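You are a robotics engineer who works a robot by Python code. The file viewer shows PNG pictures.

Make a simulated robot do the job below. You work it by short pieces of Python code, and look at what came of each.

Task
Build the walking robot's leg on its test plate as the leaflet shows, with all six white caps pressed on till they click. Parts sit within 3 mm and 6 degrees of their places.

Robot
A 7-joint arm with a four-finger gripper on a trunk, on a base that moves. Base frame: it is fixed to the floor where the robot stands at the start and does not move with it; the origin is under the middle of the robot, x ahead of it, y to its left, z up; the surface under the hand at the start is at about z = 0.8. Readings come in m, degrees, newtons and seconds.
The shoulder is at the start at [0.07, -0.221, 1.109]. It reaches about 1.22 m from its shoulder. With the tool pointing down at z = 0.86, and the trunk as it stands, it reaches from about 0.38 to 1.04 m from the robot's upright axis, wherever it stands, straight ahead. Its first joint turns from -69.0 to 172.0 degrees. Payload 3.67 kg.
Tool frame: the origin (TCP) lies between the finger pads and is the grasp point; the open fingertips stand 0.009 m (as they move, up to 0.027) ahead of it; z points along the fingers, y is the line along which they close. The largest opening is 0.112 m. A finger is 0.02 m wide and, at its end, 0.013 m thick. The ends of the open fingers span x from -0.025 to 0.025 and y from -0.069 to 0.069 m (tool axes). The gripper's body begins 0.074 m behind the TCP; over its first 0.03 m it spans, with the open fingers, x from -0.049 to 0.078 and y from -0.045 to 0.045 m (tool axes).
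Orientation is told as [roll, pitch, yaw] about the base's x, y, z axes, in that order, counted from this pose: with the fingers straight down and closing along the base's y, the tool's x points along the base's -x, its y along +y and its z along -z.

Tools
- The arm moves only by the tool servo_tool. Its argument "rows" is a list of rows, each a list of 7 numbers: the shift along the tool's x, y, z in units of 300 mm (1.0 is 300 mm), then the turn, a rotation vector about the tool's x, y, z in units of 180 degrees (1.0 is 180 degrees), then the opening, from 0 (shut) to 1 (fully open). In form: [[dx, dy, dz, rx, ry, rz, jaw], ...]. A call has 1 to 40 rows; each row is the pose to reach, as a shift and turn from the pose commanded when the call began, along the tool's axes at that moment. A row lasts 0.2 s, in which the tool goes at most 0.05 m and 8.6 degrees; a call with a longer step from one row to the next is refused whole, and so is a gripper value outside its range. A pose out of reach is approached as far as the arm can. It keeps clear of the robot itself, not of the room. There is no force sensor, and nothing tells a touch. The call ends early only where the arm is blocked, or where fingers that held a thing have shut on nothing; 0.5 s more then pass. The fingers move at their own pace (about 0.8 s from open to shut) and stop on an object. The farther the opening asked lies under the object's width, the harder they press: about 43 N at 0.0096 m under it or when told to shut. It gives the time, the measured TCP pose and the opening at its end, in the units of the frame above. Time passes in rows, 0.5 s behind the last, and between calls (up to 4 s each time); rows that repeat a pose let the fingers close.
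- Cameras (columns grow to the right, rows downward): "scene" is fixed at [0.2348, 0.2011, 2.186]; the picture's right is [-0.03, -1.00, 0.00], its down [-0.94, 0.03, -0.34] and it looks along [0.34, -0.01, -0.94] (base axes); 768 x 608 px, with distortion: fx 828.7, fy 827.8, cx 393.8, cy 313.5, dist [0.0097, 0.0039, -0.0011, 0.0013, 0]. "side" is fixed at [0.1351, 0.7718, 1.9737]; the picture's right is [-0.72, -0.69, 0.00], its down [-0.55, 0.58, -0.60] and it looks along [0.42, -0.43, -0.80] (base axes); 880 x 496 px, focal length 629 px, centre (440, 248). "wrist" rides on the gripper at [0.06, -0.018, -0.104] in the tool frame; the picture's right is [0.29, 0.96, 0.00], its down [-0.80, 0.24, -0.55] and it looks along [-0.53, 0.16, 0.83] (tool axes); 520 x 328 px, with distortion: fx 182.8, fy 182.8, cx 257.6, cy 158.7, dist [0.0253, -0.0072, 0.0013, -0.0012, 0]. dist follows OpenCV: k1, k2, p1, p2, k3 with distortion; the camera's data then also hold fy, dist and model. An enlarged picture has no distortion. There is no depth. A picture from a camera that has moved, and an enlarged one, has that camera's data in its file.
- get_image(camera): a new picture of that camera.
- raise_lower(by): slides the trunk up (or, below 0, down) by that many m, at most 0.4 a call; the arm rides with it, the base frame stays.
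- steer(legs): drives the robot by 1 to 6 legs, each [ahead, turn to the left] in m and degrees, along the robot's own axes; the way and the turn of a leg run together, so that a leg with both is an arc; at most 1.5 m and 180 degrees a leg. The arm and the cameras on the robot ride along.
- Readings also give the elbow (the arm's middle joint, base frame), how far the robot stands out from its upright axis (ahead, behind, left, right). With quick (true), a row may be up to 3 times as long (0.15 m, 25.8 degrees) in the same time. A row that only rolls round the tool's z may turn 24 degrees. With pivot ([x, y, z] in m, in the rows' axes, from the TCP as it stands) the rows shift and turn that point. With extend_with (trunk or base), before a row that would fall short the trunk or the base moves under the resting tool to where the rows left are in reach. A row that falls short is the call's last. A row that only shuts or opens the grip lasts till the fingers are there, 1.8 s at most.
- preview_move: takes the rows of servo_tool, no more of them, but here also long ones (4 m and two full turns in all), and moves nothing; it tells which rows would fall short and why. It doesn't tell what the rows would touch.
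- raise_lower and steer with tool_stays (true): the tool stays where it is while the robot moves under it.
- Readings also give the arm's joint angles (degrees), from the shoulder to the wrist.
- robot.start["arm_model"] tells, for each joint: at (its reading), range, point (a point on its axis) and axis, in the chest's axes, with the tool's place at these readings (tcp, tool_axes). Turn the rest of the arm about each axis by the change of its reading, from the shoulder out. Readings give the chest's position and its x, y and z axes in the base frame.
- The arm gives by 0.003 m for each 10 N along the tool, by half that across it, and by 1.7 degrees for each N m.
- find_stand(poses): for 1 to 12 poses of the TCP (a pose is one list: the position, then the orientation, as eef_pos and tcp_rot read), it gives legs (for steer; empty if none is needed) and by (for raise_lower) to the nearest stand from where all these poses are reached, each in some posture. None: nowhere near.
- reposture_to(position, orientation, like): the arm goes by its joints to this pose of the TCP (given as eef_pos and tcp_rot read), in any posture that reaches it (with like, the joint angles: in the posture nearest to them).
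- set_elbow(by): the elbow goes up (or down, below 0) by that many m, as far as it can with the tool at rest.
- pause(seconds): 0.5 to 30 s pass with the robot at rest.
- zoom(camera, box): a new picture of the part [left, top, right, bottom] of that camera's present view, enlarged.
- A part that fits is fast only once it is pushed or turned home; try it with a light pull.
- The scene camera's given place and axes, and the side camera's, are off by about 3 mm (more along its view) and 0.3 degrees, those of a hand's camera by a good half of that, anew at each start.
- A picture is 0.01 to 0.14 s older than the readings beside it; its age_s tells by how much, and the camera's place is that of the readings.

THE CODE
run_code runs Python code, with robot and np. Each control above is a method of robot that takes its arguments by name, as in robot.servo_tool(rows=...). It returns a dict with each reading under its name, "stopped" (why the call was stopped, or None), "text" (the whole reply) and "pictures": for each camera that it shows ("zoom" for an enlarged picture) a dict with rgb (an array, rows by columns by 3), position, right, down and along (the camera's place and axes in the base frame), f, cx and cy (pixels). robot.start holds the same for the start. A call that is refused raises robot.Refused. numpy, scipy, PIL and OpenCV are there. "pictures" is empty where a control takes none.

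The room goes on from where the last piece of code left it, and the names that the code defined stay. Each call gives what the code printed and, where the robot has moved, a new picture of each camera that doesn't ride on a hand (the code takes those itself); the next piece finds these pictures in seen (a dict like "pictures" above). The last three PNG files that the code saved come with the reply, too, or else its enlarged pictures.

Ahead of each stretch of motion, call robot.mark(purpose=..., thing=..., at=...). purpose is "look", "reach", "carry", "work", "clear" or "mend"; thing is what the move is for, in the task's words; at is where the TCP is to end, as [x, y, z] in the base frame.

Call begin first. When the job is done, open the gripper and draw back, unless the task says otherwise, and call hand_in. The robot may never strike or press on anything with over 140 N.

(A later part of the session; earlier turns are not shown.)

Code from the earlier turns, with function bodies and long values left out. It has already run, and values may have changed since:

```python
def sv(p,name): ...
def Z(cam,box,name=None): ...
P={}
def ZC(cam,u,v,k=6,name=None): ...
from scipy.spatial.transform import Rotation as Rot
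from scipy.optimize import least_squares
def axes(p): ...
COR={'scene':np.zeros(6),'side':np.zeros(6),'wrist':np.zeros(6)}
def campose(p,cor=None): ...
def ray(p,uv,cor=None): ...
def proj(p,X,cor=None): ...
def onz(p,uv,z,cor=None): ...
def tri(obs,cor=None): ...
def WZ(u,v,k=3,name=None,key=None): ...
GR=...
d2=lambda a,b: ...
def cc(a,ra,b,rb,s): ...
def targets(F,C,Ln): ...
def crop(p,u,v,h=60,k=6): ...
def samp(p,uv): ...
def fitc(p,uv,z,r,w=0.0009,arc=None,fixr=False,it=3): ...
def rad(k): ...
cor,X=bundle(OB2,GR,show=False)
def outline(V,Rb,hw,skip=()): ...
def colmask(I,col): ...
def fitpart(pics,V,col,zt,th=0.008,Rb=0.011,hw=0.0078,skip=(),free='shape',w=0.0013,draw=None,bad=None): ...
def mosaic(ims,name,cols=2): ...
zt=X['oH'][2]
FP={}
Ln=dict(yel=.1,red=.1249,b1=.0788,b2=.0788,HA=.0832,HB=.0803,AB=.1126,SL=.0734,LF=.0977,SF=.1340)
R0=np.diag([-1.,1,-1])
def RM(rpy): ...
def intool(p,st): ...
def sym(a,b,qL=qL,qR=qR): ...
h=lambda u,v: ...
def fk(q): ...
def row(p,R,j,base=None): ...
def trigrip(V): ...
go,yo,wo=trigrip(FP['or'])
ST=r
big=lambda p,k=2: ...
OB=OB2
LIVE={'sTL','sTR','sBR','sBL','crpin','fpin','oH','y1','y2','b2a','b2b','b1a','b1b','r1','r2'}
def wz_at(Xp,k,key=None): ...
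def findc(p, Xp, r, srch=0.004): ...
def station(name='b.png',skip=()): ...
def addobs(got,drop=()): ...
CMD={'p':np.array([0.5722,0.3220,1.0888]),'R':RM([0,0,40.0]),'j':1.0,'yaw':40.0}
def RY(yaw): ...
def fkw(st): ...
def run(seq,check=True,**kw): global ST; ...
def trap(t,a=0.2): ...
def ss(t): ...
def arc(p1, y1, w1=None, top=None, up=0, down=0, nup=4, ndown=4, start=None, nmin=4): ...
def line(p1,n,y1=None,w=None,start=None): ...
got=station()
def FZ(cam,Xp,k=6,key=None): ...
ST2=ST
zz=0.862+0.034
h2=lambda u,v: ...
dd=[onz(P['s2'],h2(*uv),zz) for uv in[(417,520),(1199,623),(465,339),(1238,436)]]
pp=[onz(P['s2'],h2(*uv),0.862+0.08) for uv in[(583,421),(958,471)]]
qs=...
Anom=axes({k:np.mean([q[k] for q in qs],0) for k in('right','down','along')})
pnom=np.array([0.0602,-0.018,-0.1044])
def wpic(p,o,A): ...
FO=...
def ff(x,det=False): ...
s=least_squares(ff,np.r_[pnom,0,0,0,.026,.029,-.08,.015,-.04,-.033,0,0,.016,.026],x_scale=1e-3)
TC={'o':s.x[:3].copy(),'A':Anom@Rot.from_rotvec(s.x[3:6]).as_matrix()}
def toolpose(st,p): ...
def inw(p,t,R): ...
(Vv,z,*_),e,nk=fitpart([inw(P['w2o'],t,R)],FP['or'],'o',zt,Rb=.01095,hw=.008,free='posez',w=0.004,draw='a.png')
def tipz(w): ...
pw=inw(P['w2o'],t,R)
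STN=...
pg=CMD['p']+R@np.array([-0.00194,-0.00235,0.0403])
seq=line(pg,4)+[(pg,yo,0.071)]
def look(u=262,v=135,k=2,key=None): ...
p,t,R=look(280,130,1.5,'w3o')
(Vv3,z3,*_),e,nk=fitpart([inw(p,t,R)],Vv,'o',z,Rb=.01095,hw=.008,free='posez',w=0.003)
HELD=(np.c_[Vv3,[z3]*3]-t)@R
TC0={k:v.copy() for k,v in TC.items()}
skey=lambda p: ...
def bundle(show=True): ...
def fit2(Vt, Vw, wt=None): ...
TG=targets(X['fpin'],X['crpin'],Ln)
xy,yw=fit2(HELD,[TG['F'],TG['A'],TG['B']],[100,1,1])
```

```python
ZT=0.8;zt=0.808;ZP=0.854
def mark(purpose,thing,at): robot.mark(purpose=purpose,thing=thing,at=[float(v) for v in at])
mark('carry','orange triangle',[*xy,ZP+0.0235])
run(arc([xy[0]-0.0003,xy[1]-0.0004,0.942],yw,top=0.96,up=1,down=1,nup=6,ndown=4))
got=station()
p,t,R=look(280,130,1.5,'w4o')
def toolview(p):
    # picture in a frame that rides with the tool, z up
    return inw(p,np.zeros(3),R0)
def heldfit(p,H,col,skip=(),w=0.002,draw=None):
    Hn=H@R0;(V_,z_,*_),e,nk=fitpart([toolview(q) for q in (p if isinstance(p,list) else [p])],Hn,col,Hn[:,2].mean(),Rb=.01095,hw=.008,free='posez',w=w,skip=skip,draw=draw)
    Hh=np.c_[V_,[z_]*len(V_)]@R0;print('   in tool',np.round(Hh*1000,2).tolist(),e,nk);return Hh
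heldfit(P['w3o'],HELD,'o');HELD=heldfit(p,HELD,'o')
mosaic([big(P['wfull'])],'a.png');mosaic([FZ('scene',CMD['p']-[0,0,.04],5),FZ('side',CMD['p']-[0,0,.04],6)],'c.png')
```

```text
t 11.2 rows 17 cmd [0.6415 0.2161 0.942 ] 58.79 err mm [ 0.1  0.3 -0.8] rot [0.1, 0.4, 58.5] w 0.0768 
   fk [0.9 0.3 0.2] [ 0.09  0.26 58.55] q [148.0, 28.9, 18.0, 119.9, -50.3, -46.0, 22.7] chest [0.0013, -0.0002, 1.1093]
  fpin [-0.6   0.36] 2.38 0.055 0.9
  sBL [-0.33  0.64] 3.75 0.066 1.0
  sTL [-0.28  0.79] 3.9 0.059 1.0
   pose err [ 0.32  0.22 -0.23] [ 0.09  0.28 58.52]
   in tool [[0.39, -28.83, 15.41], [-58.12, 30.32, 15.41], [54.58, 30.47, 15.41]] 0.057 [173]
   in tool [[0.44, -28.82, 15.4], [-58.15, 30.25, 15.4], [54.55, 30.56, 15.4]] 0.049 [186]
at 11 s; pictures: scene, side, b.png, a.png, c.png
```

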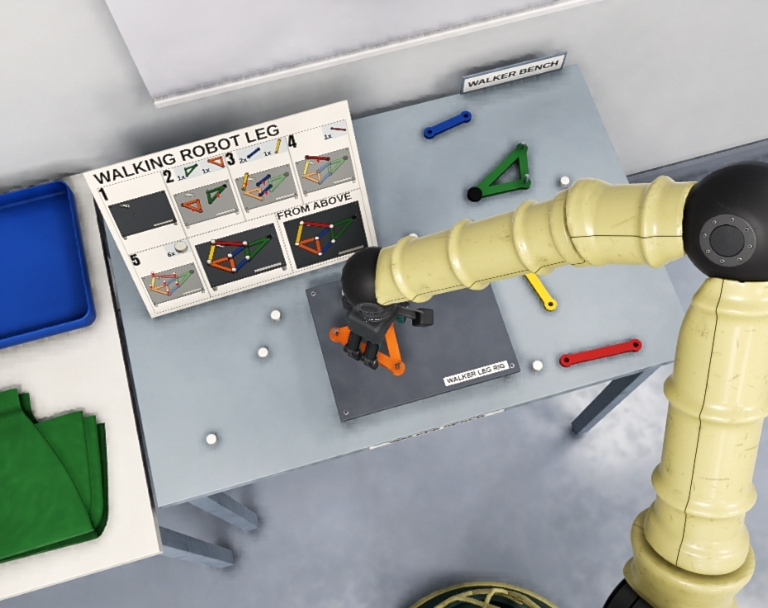

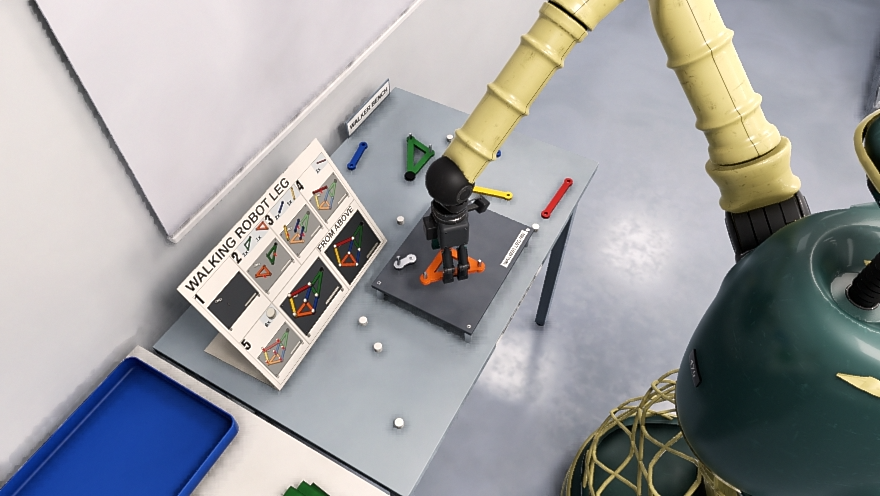

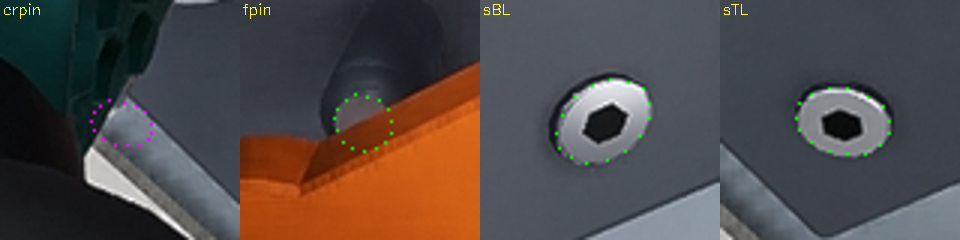

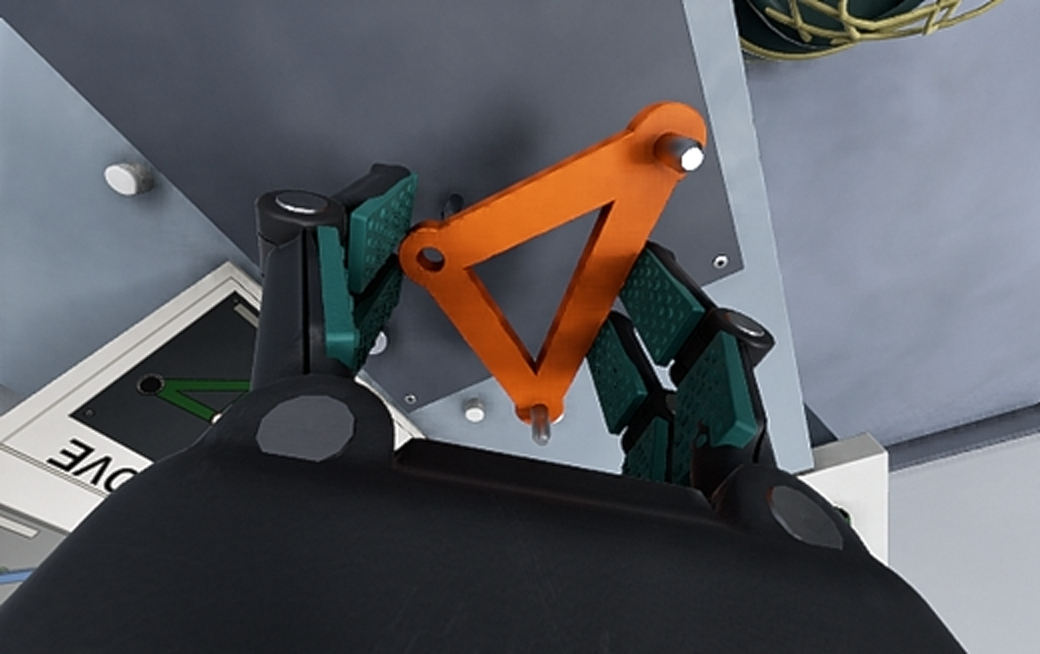

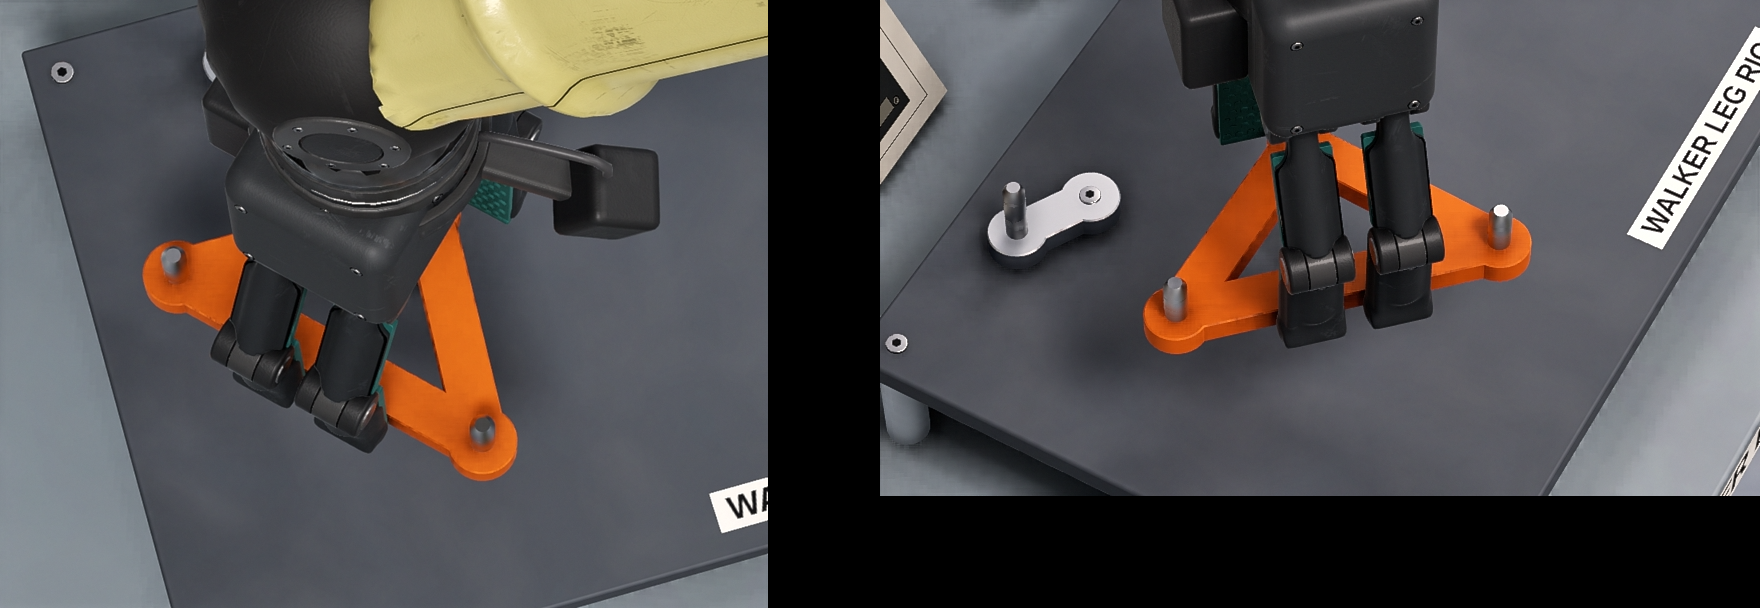

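```python
addobs(got,drop=['fpin']);TS=bundle();t,R=TS[skey(p)];HELD=heldfit(p,HELD,'o')
TG=targets(X['fpin'],X['crpin'],Ln)
def wfit(V,col,z,skip=(),free='posez',cams=('scene','side'),draw=None,w=0.002):
    c=np.r_[np.mean(np.array(V)[:,:2],0),z];pics=[FZ(cm,c,6) for cm in cams]
    (V_,z_,*_),e,nk=fitpart(pics,V,col,z,Rb=.01095,hw=.008,free=free,w=w,skip=skip,draw=draw);print('   fixed cams fit',col,'z',round(z_,4),e,nk);return V_,z_
tg=np.array([TG[k] for k in'FAB']);Vw=HELD@R.T+t
print('wrist',(Vw[:,:2]-tg)*1000,Vw[:,2],'tool-cmd',(t-CMD['p'])*1000,Rot.from_matrix(R@R0).as_euler('xyz',degrees=True))
V_,z_=wfit(Vw,'o',Vw[:,2].mean());print((V_-tg)*1000)
# plate top height from its edges/corners
for n,o in [('TL',[('c_crank',(58.5,182)),('s_crank',(147.5,324))]),('TR',[('c_cap4',(541,269)),('s_gr',(636.5,431.5))]),('BL',[('c_caps',(562.5,597)),('s_caps',(760,331))])]: print(n,tri(o))
print('pin base',tri([('c_crank',(540,451.5)),('s_crank',(591.5,232.5))]))
```

```text
TC [ 0.1361 -0.1564 -0.08  ] [0.0829 0.1939 0.1845]
st [ 0.5854 -0.1382  1.1933] [ 0.03  0.03 -0.12] [0.01 0.01 0.04]
st [0.5373 0.2692 1.1933] [0.25 0.13 0.09] [ 0.03  0.06 -0.03]
st [0.5443 0.5675 0.9674] [-0.13  0.19  0.  ] [ 0.01 -0.01 -0.02]
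st [0.6256 0.1557 1.0465] [ 0.04 -0.38  0.16] [-0.   -0.01  0.  ]
big res [('gS', 's_gr', 0.78)] median 0.05925072552040379
fpin [0.6666 0.2016 0.8797]
crpin [0.7446 0.2647 0.8889]
sTL [0.7448 0.3246 0.8543]
oH [0.5714 0.5115 0.8079]
cap1 [0.5067 0.4986 0.8113]
oA [0.6538 0.4989 0.8256]
gS [ 1.0452 -0.0658  0.8255]
gL [ 0.9725 -0.066   0.8337]
   in tool [[0.57, -28.8, 15.4], [-58.01, 30.27, 15.4], [54.69, 30.58, 15.4]] 0.05 [186]
wrist [[-0.5333 -1.1662]
 [ 0.1209 -1.0085]
 [-0.6707 -0.6377]] [0.9265 0.9263 0.9268] tool-cmd [ 0.3543 -0.1553 -0.0711] [ 0.0829  0.2804 58.5195]
   fixed cams fit o z 0.9269 0.117 [118, 119]
[[-0.0551 -1.1934]
 [ 0.1806 -1.1393]
 [-0.113  -1.0735]]
TL (array([0.7527, 0.3383, 0.8539]), [np.float64(0.00011030543834188197), np.float64(0.0001103054383422585)])
TR (array([0.8294, 0.0384, 0.8518]), [np.float64(7.73997788784659e-05), np.float64(7.739977887854693e-05)])
BL (array([0.5214, 0.2796, 0.8517]), [np.float64(0.00022433975193277976), np.float64(0.00022433975193252365)])
pin base (array([0.6667, 0.2015, 0.8531]), [np.float64(9.159674652341108e-05), np.float64(9.159674652351824e-05)])
at 11 s; pictures: 106_zoom.png, 107_zoom.png
```

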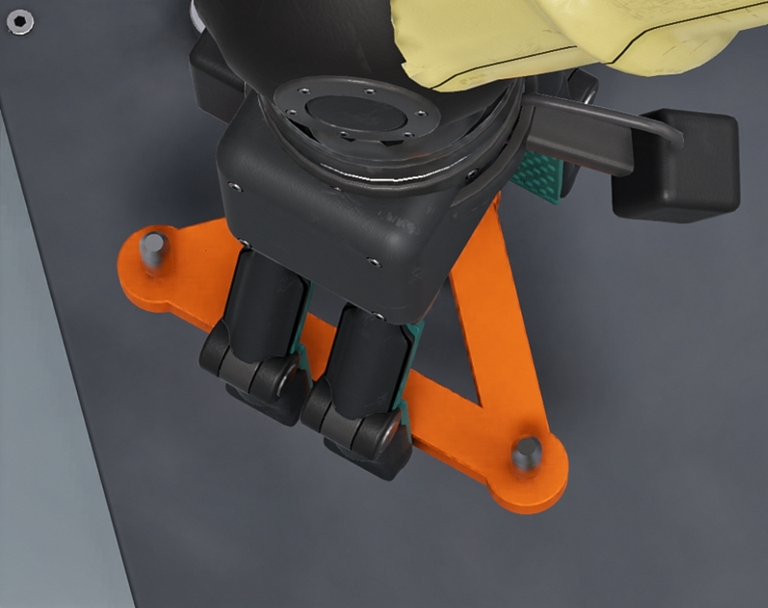

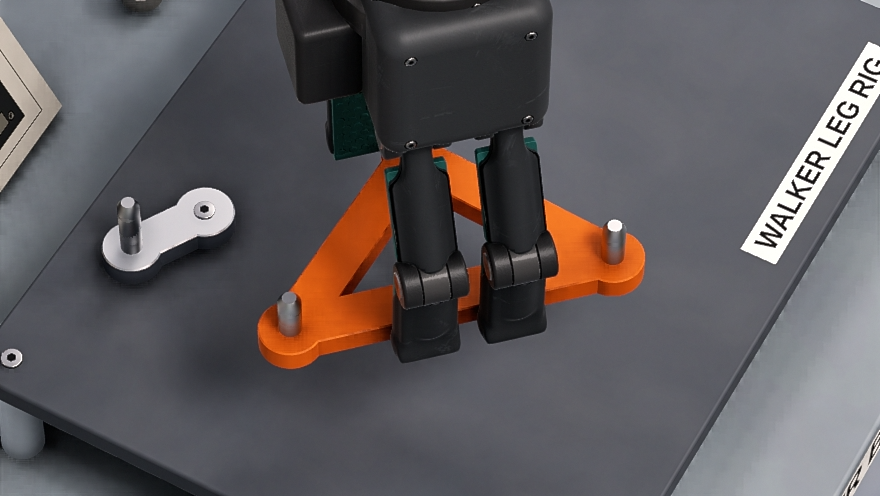

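```python
xy=CMD['p'][:2]+[0.0003,0.00115];yw=CMD['yaw']+0.15
s1=line([*xy,0.906],3,yw);s2=line([*xy,0.8775],5,start=s1[-1])
run(s1+s2)
p,t,R=look(280,130,1.5);H2=heldfit(p,HELD,'o');Vw=H2@R.T+t;print('wrist',(Vw[:,:2]-tg)*1000,Vw[:,2])
V_,z_=wfit(tg,'o',0.862,draw='c.png');print((V_-tg)*1000)
mosaic([big(p)],'a.png')
```

```text
t 13.2 rows 8 cmd [0.6418 0.2173 0.8775] 58.94 err mm [ 0.2 -0.8  0.5] rot [0.1, 0.3, 58.9] w 0.0768 
   fk [-0.1 -0.   0.2] [ 0.08  0.2  59.  ] q [142.5, 26.7, 16.1, 120.2, -54.0, -39.2, 25.0] chest [0.0005, -0.0003, 1.1076]
   pose err [ 0.11 -0.07  0.94] [ 0.05  0.22 58.95]
   in tool [[0.57, -28.8, 15.27], [-57.94, 30.34, 15.27], [54.76, 30.5, 15.27]] 0.057 [177]
wrist [[-0.3369  0.2715]
 [-0.4018  0.2498]
 [-0.3365  0.0973]] [0.8631 0.863  0.8634]
   fixed cams fit o z 0.8633 0.058 [108, 116]
[[-0.0868  0.1573]
 [-0.42    0.0721]
 [-0.0214 -0.1681]]
at 13 s; pictures: scene, side, c.png, a.png
```

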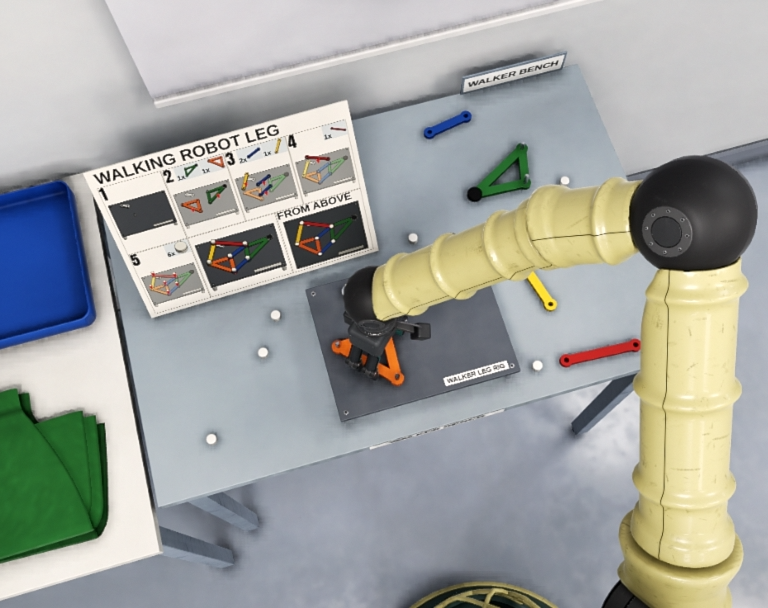

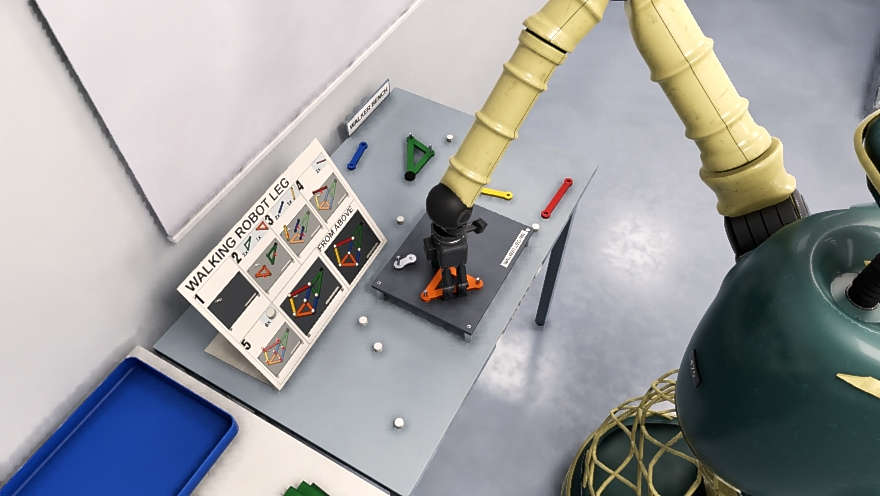

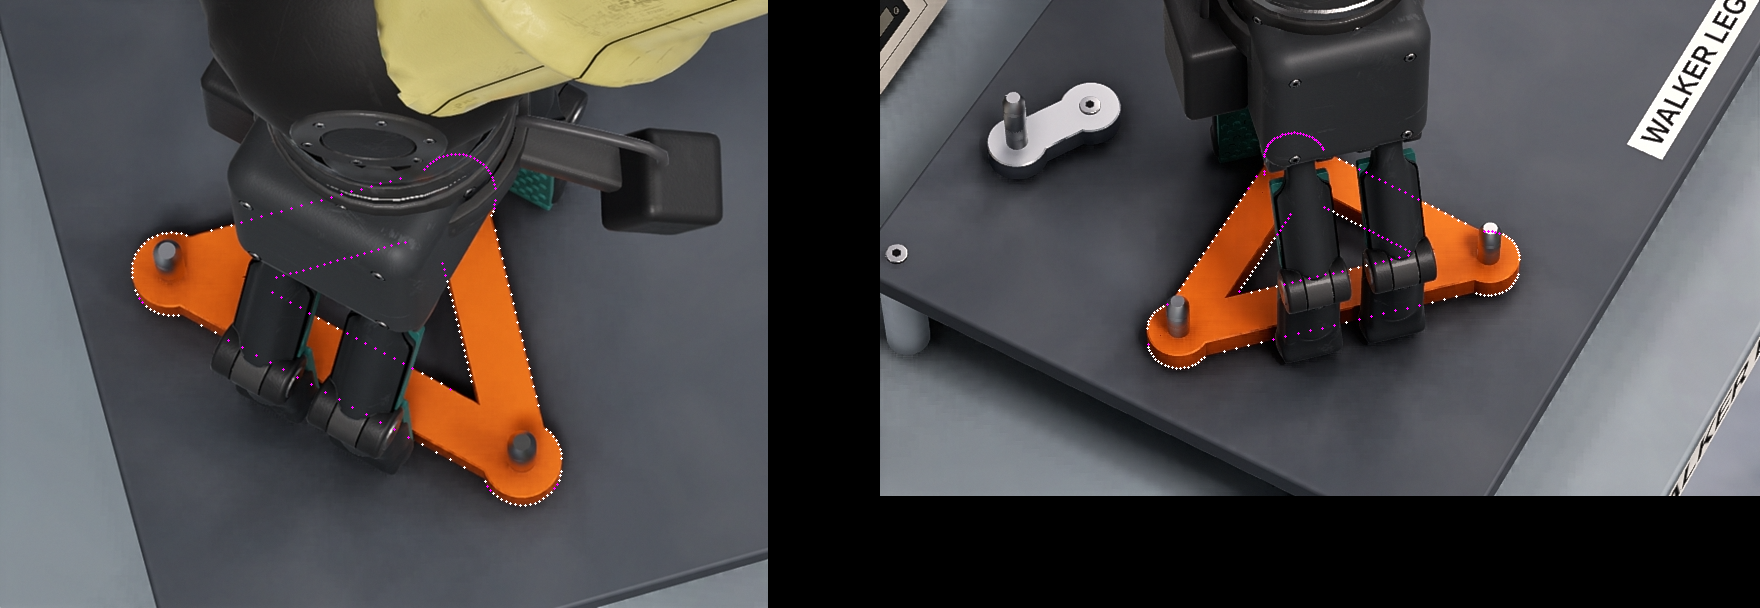

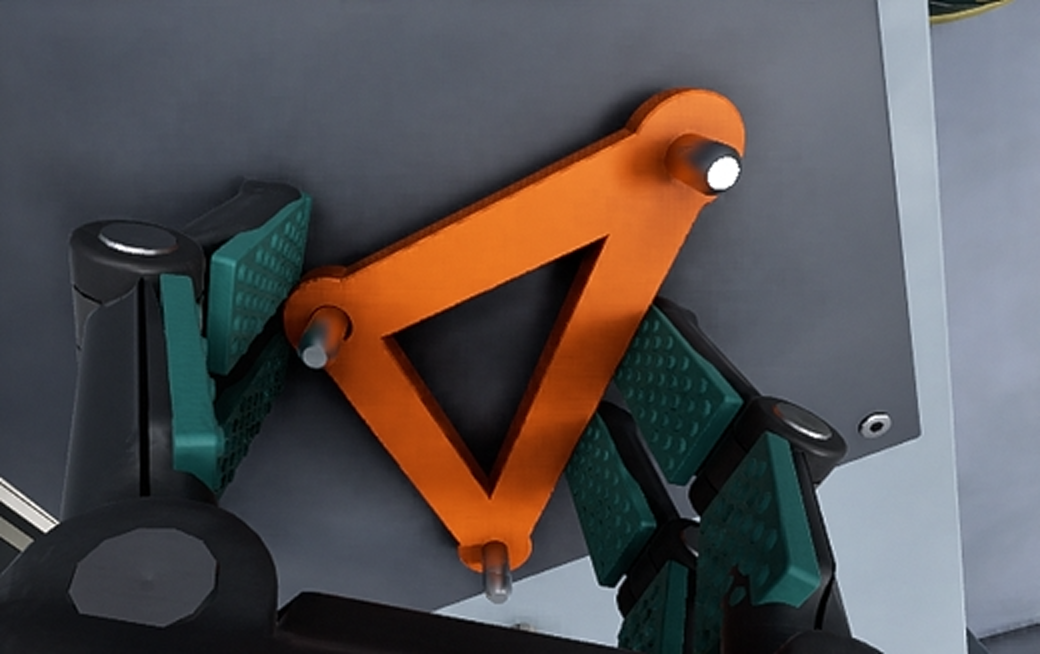

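```python
(Vg,*_),e,nk=fitpart(['c_gr','s_gr'],FP['gr'],'g',zt,Rb=.01095,hw=.008,free='pose',skip=(2,),w=0.002)
gg,yg,wg=trigrip(Vg);yg+=180;print(gg,yg,wg)
pd=CMD['p']+[0.0001,0,-0.0015]
run([(pd,CMD['yaw'],0.071)])
p,t,R=look(280,130,1.5);H2=heldfit(p,HELD,'o');V_,z_=wfit(tg,'o',0.862);print((V_-tg)*1000)
def release(w,thing,dz):
    p0=CMD['p'].copy();mark('clear',thing,p0+[0,0,dz])
    s=[(p0,CMD['yaw'],w)];run(s+line(p0+[0,0,dz],3,start=s[-1]))
release(0.088,'orange triangle',0.05)
mark('reach','green triangle',[*gg,ZT+0.0015+tipz(wg)])
run(arc([*gg,0.866],yg,0.088,top=0.945,down=1,nup=2,ndown=6))
LIVE|={'gL','gS'}
got=station()
p,t,R=look(270,125,1.7,'w5g')
Hg=heldfit(p,(np.c_[Vg,[zt]*3]-t)@R,'g',skip=(2,),w=0.003,draw='c.png');print((Hg@R.T+t-np.c_[Vg,[zt]*3])*1000)
Vo,z_=wfit(tg,'o',0.862);print((Vo-tg)*1000)
mosaic([big(P['wfull'])],'a.png')
```

```text
[ 0.9899 -0.0479] 134.50912225559765 0.07007284821651913
t 13.5 rows 1 cmd [0.6419 0.2173 0.876 ] 58.94 err mm [-0.7 -0.2  0.3] rot [0.2, 0.3, 58.9] w 0.0768 
   fk [ 0.2 -0.2  0.4] [ 0.1   0.15 59.01] q [142.4, 26.7, 16.0, 120.2, -54.1, -39.0, 25.0] chest [0.0005, -0.0002, 1.1077]
   pose err [-0.07 -0.01  0.6 ] [ 0.13  0.2  58.99]
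   in tool [[0.54, -28.8, 15.25], [-57.95, 30.36, 15.25], [54.75, 30.49, 15.25]] 0.056 [179]
   fixed cams fit o z 0.8617 0.069 [110, 118]
[[ 0.1363  0.0968]
 [-0.2165  0.0066]
 [ 0.2056 -0.2477]]
t 14.9 rows 4 cmd [0.6419 0.2173 0.926 ] 58.94 err mm [-0.9  0.5 -1. ] rot [0.2, 0.2, 58.9] w 0.0879 
   fk [-1.3  0.5 -0.5] [ 0.25  0.03 59.  ] q [146.7, 28.4, 17.6, 120.1, -51.1, -44.1, 22.9] chest [0.0003, -0.0005, 1.1076]
t 19.2 rows 16 cmd [ 0.9899 -0.0479  0.866 ] 134.51 err mm [-1.4 -0.7  1. ] rot [0.1, -0.1, 134.4] w 0.0879 
   fk [-1.6 -0.2  2. ] [  0.08  -0.01 134.38] q [135.2, 60.0, 18.9, 83.2, -63.3, -65.1, -90.8] chest [0.0004, -0.0008, 1.1101]
  b1a [-1.73  2.53] 4.34 0.021 1.0
  b1b [-1.85  2.28] 4.36 0.02 0.99
  b2b [-2.37  1.64] 4.33 0.06 0.93
  gL [-2.93  2.42] 2.46 0.019 1.0
  gS [-1.56  2.05] 2.41 0.012 1.0
  y1 [-2.97  2.25] 4.33 0.052 0.96
   pose err [-1.67  0.17  1.42] [  0.1   -0.05 134.42]
   in tool [[-0.21, 24.46, 59.76], [51.29, -27.93, 59.76], [-82.76, -27.63, 59.76]] 0.117 [156]
[[-1.3964  0.8568 -0.294 ]
 [-1.3965  0.9019 -0.4287]
 [-1.4551  0.8441 -0.3038]]
   fixed cams fit o z 0.8616 0.043 [201, 191]
[[ 0.3101 -0.2912]
 [-4.8158 -1.7664]
 [ 1.4759 -5.3055]]
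at 19 s; pictures: scene, side, b.png, c.png, a.png
```

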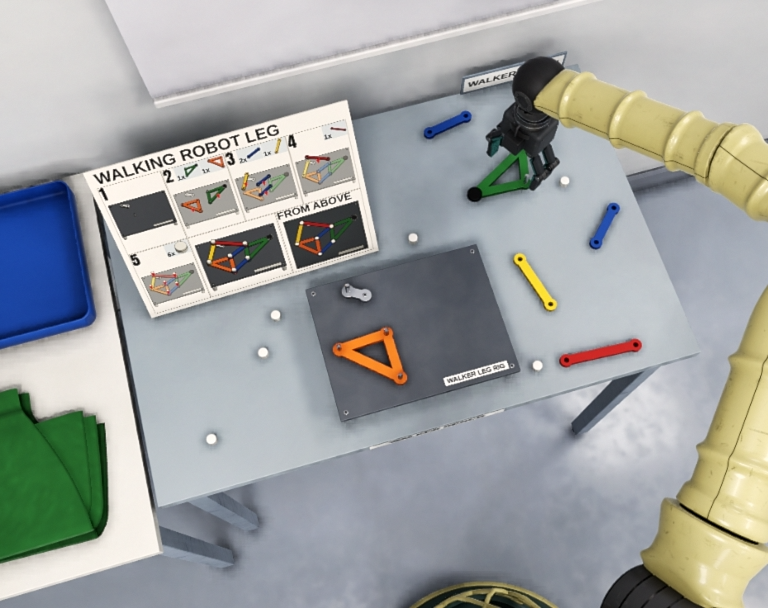

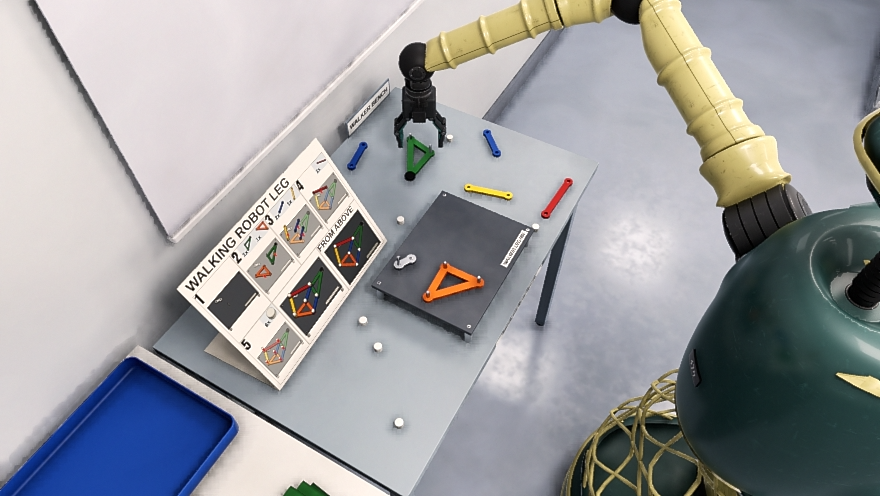

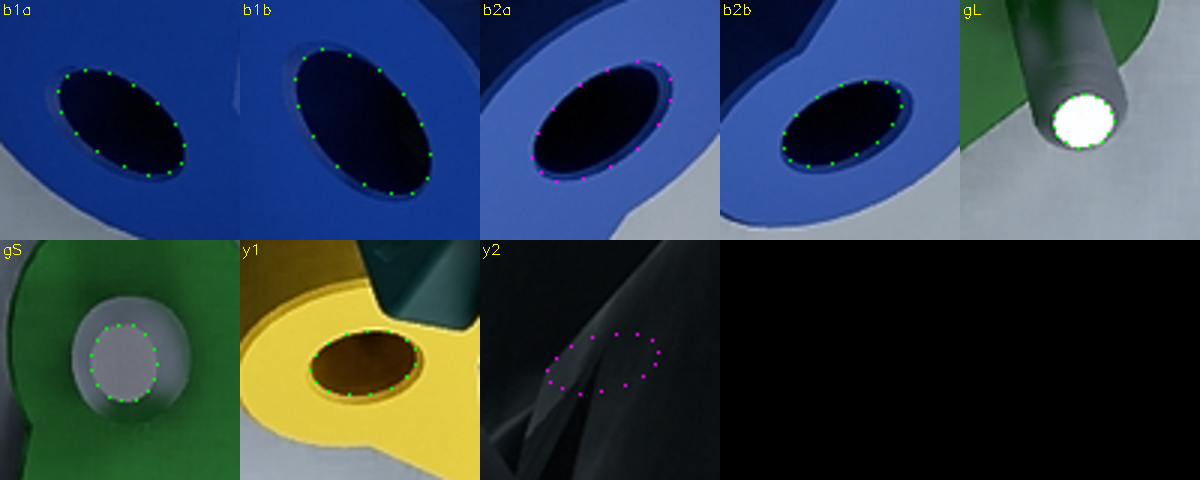

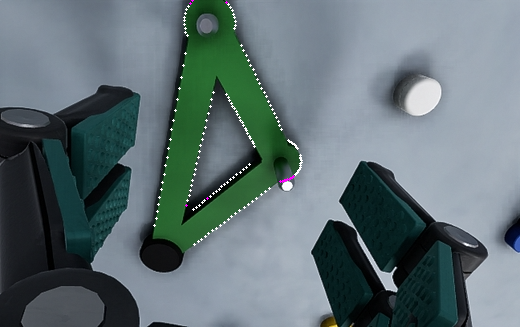

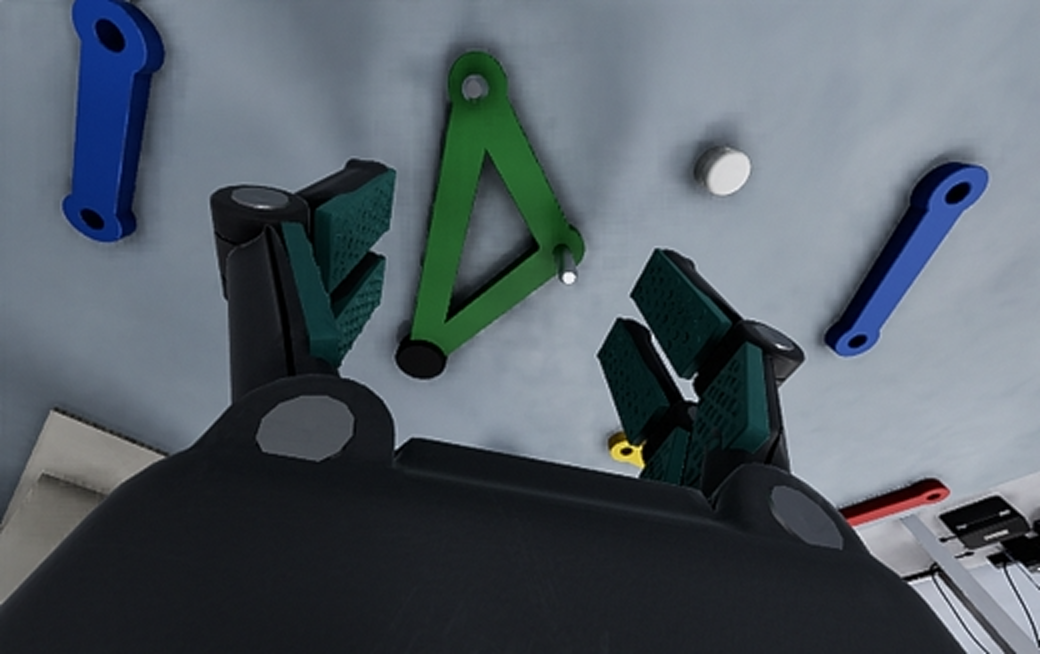

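```python
OB['gS']=[o for o in OB['gS'] if o[0]!='s_gr']
addobs(got,drop=['y1','b2b']);TS=bundle();LIVE-={'gL','gS'}
t,R=TS[skey(p)];print('tool-cmd',(t-CMD['p'])*1000)
(Vg,*_),e,nk=fitpart(['c_gr','s_gr'],FP['gr'],'g',zt,Rb=.01095,hw=.008,free='pose',skip=(2,),w=0.002)
gg,yg,wg=trigrip(Vg);yg+=180
pg=np.r_[gg,0.8237]
run(line(pg,4,yg)+[(pg,yg,0.064)])
p,t,R=look(260,130,1.3,'w6g')
HELD=heldfit(p,(np.c_[Vg,[zt]*3]-t)@R,'g',skip=(2,),w=0.003,draw='c.png');print((HELD@R.T+t-np.c_[Vg,[zt]*3])*1000)
Vo,z_=wfit(Vo,'o',0.862,draw='b.png');print((Vo-tg)*1000)
mosaic([big(p)],'a.png')
```

```text
TC [ 0.3033 -0.0627 -0.0891] [0.0917 0.2025 0.1861]
st [0.5373 0.2692 1.1933] [0.22 0.24 0.09] [ 0.03  0.05 -0.04]
st [0.5443 0.5675 0.9674] [-0.3  -0.25  0.17] [-0.   -0.   -0.03]
st [0.6256 0.1557 1.0465] [-0.08 -0.1   0.33] [ 0.01  0.   -0.  ]
st [ 1.0432 -0.0769  0.9716] [ 0.52 -0.28 -0.29] [-0.01 -0.03  0.02]
big res [('gL', 'w0b', 0.4)] median 0.05747749850420536
fpin [0.6661 0.2017 0.88  ]
crpin [0.7441 0.2648 0.8892]
sTL [0.7443 0.3246 0.8547]
oH [0.5711 0.5113 0.8083]
cap1 [0.5066 0.4985 0.8118]
oA [0.6534 0.4987 0.8261]
gS [ 1.0445 -0.0655  0.8261]
gL [ 0.9712 -0.0653  0.8348]
tool-cmd [-1.1519 -0.1184  1.1363]
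t 21.0 rows 5 cmd [ 0.9893 -0.0477  0.8237] 134.48 err mm [ 0.5 -0.4  0.8] rot [0.1, -0.1, 134.4] w 0.0702 
   fk [-0.7 -0.7  1.1] [  0.14   0.02 134.43] q [130.8, 60.0, 19.7, 82.7, -63.7, -61.7, -90.8] chest [0.0005, -0.0008, 1.1101]
   pose err [-0.81 -0.37  0.88] [  0.12  -0.05 134.43]
   in tool [[0.36, 25.57, 16.82], [51.94, -26.73, 16.82], [-82.1, -26.66, 16.82]] 0.128 [152]
[[-0.847  -0.8572 -0.1863]
 [-0.8474 -0.8817 -0.3441]
 [-0.8153 -0.8504 -0.22  ]]
   fixed cams fit o z 0.8619 0.062 [202, 190]
[[-0.0703 -0.1465]
 [-5.1808 -1.6167]
 [ 1.0915 -5.1457]]
at 21 s; pictures: scene, side, c.png, b.png, a.png
```

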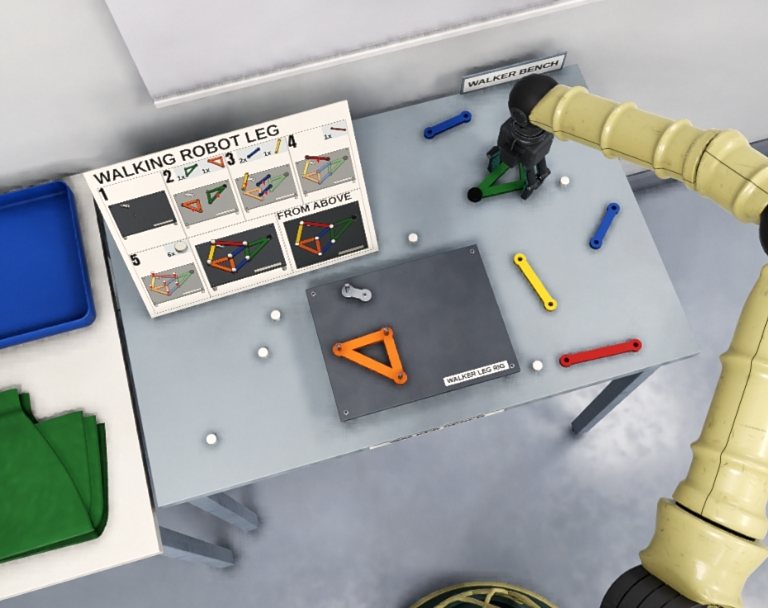

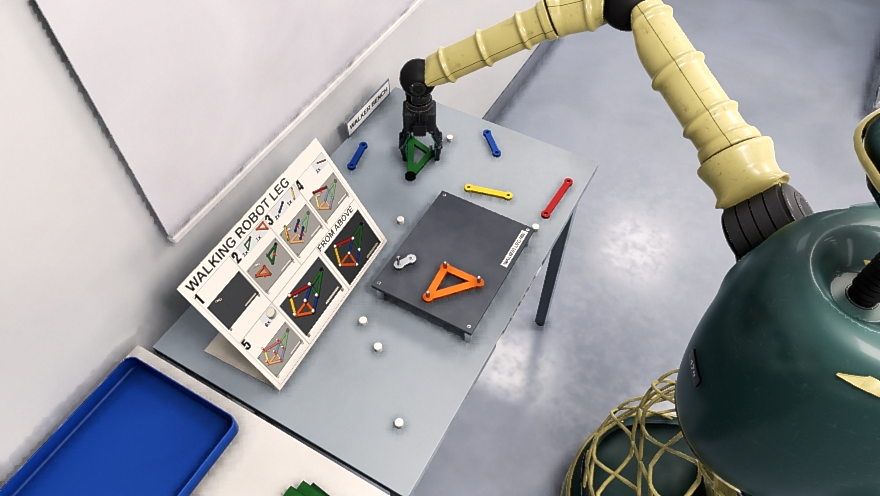

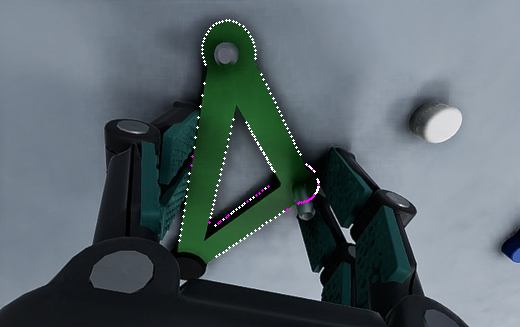

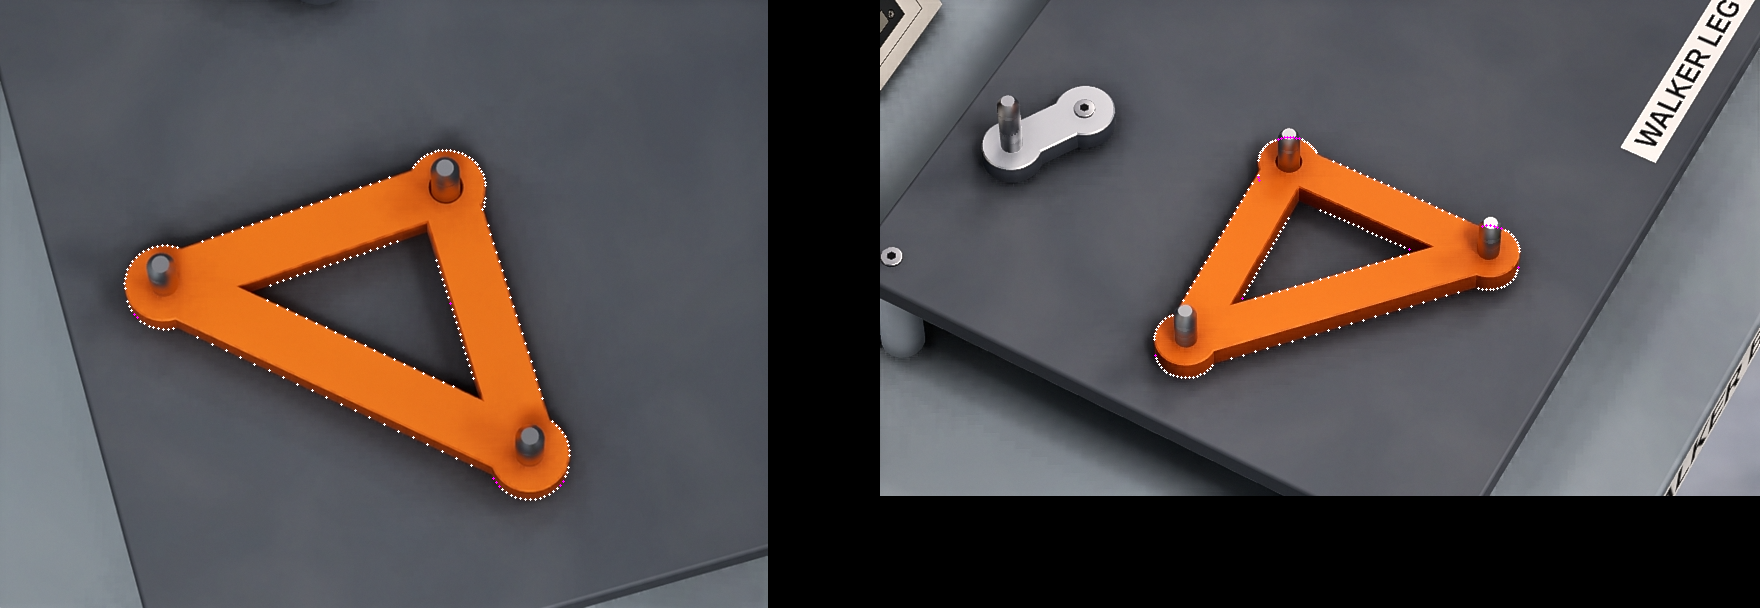

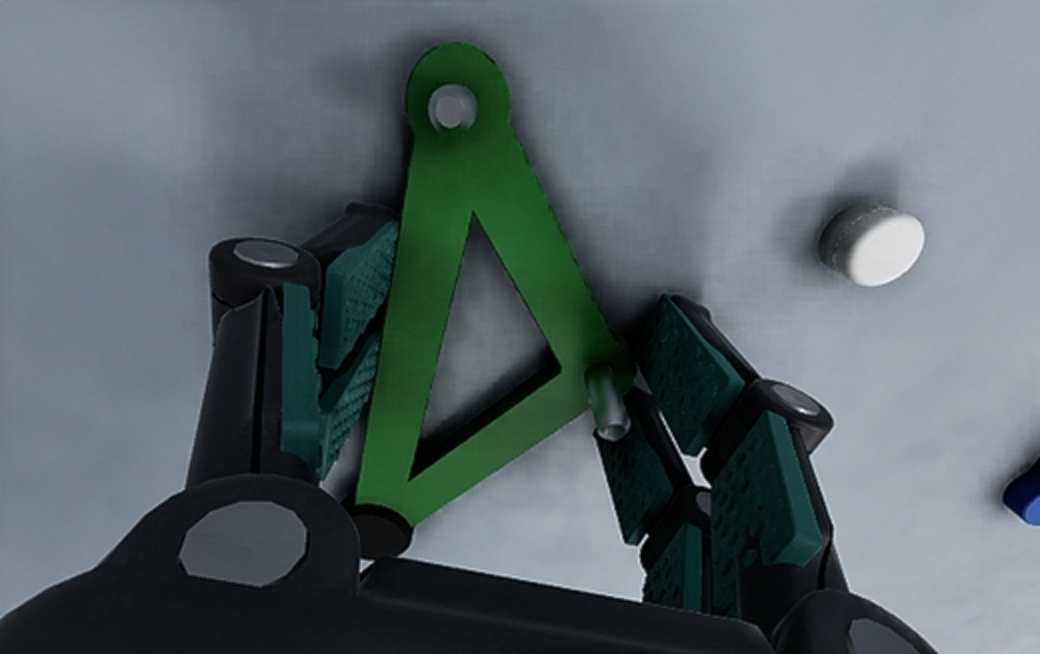

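```python
zt=0.8083;ZT=0.8003
TG=targets(X['fpin'],X['crpin'],Ln);tg=np.array([TG[k] for k in'FAB']);tgg=np.array([TG[k] for k in'LST'])
xy,yw=fit2(HELD,tgg);print(xy,yw)
mark('carry','green triangle',[*xy,ZP+0.0248])
run(arc([*xy,0.887],yw,top=0.94,up=1,down=2,nup=7,ndown=5))
p,t,R=look(260,130,1.3,'w7g');HELD=heldfit(p,HELD,'g',skip=(2,));Vw=HELD@R.T+t;print('wrist',(Vw[:,:2]-tgg)*1000,Vw[:,2])
V_,z_=wfit(Vw,'g',Vw[:,2].mean(),skip=(2,),draw='c.png');print((V_-tgg)*1000)
got=station()
mosaic([big(p)],'a.png')
```

```text
[0.7029 0.1221] -37.778480352748836
t 26.8 rows 26 cmd [0.7029 0.1221 0.887 ] -37.78 err mm [-0.9  0.9 -0.3] rot [-0.1, 0.0, -37.6] w 0.0702 
   fk [-1.3  0.2  1. ] [ -0.13   0.01 -37.58] q [148.9, 19.4, -4.0, 120.1, -29.9, -29.9, 90.2] chest [0.0003, -0.0004, 1.1099]
   pose err [-0.91  0.69 -0.01] [ -0.15   0.01 -37.59]
   in tool [[0.15, 25.45, 16.91], [51.68, -26.91, 16.91], [-82.36, -26.7, 16.91]] 0.126 [140]
wrist [[-0.8921  0.4198]
 [-0.9186  0.1963]
 [-0.5104  0.6514]] [0.87   0.8702 0.8701]
   fixed cams fit g z 0.871 0.071 [53, 121]
[[-1.2411  0.0207]
 [-1.2813 -0.1037]
 [-0.9842  0.2067]]
  crpin [-0.61 -1.01] 2.39 0.03 0.94
  fpin [ 0.68 -0.03] 2.4 0.018 1.0
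  r1 [0.89 1.53] 4.29 0.052 0.94
  sBR [1.06 1.73] 3.74 0.051 1.0
  y2 [0.63 1.04] 4.29 0.032 1.0
at 27 s; pictures: scene, side, c.png, b.png, a.png
```

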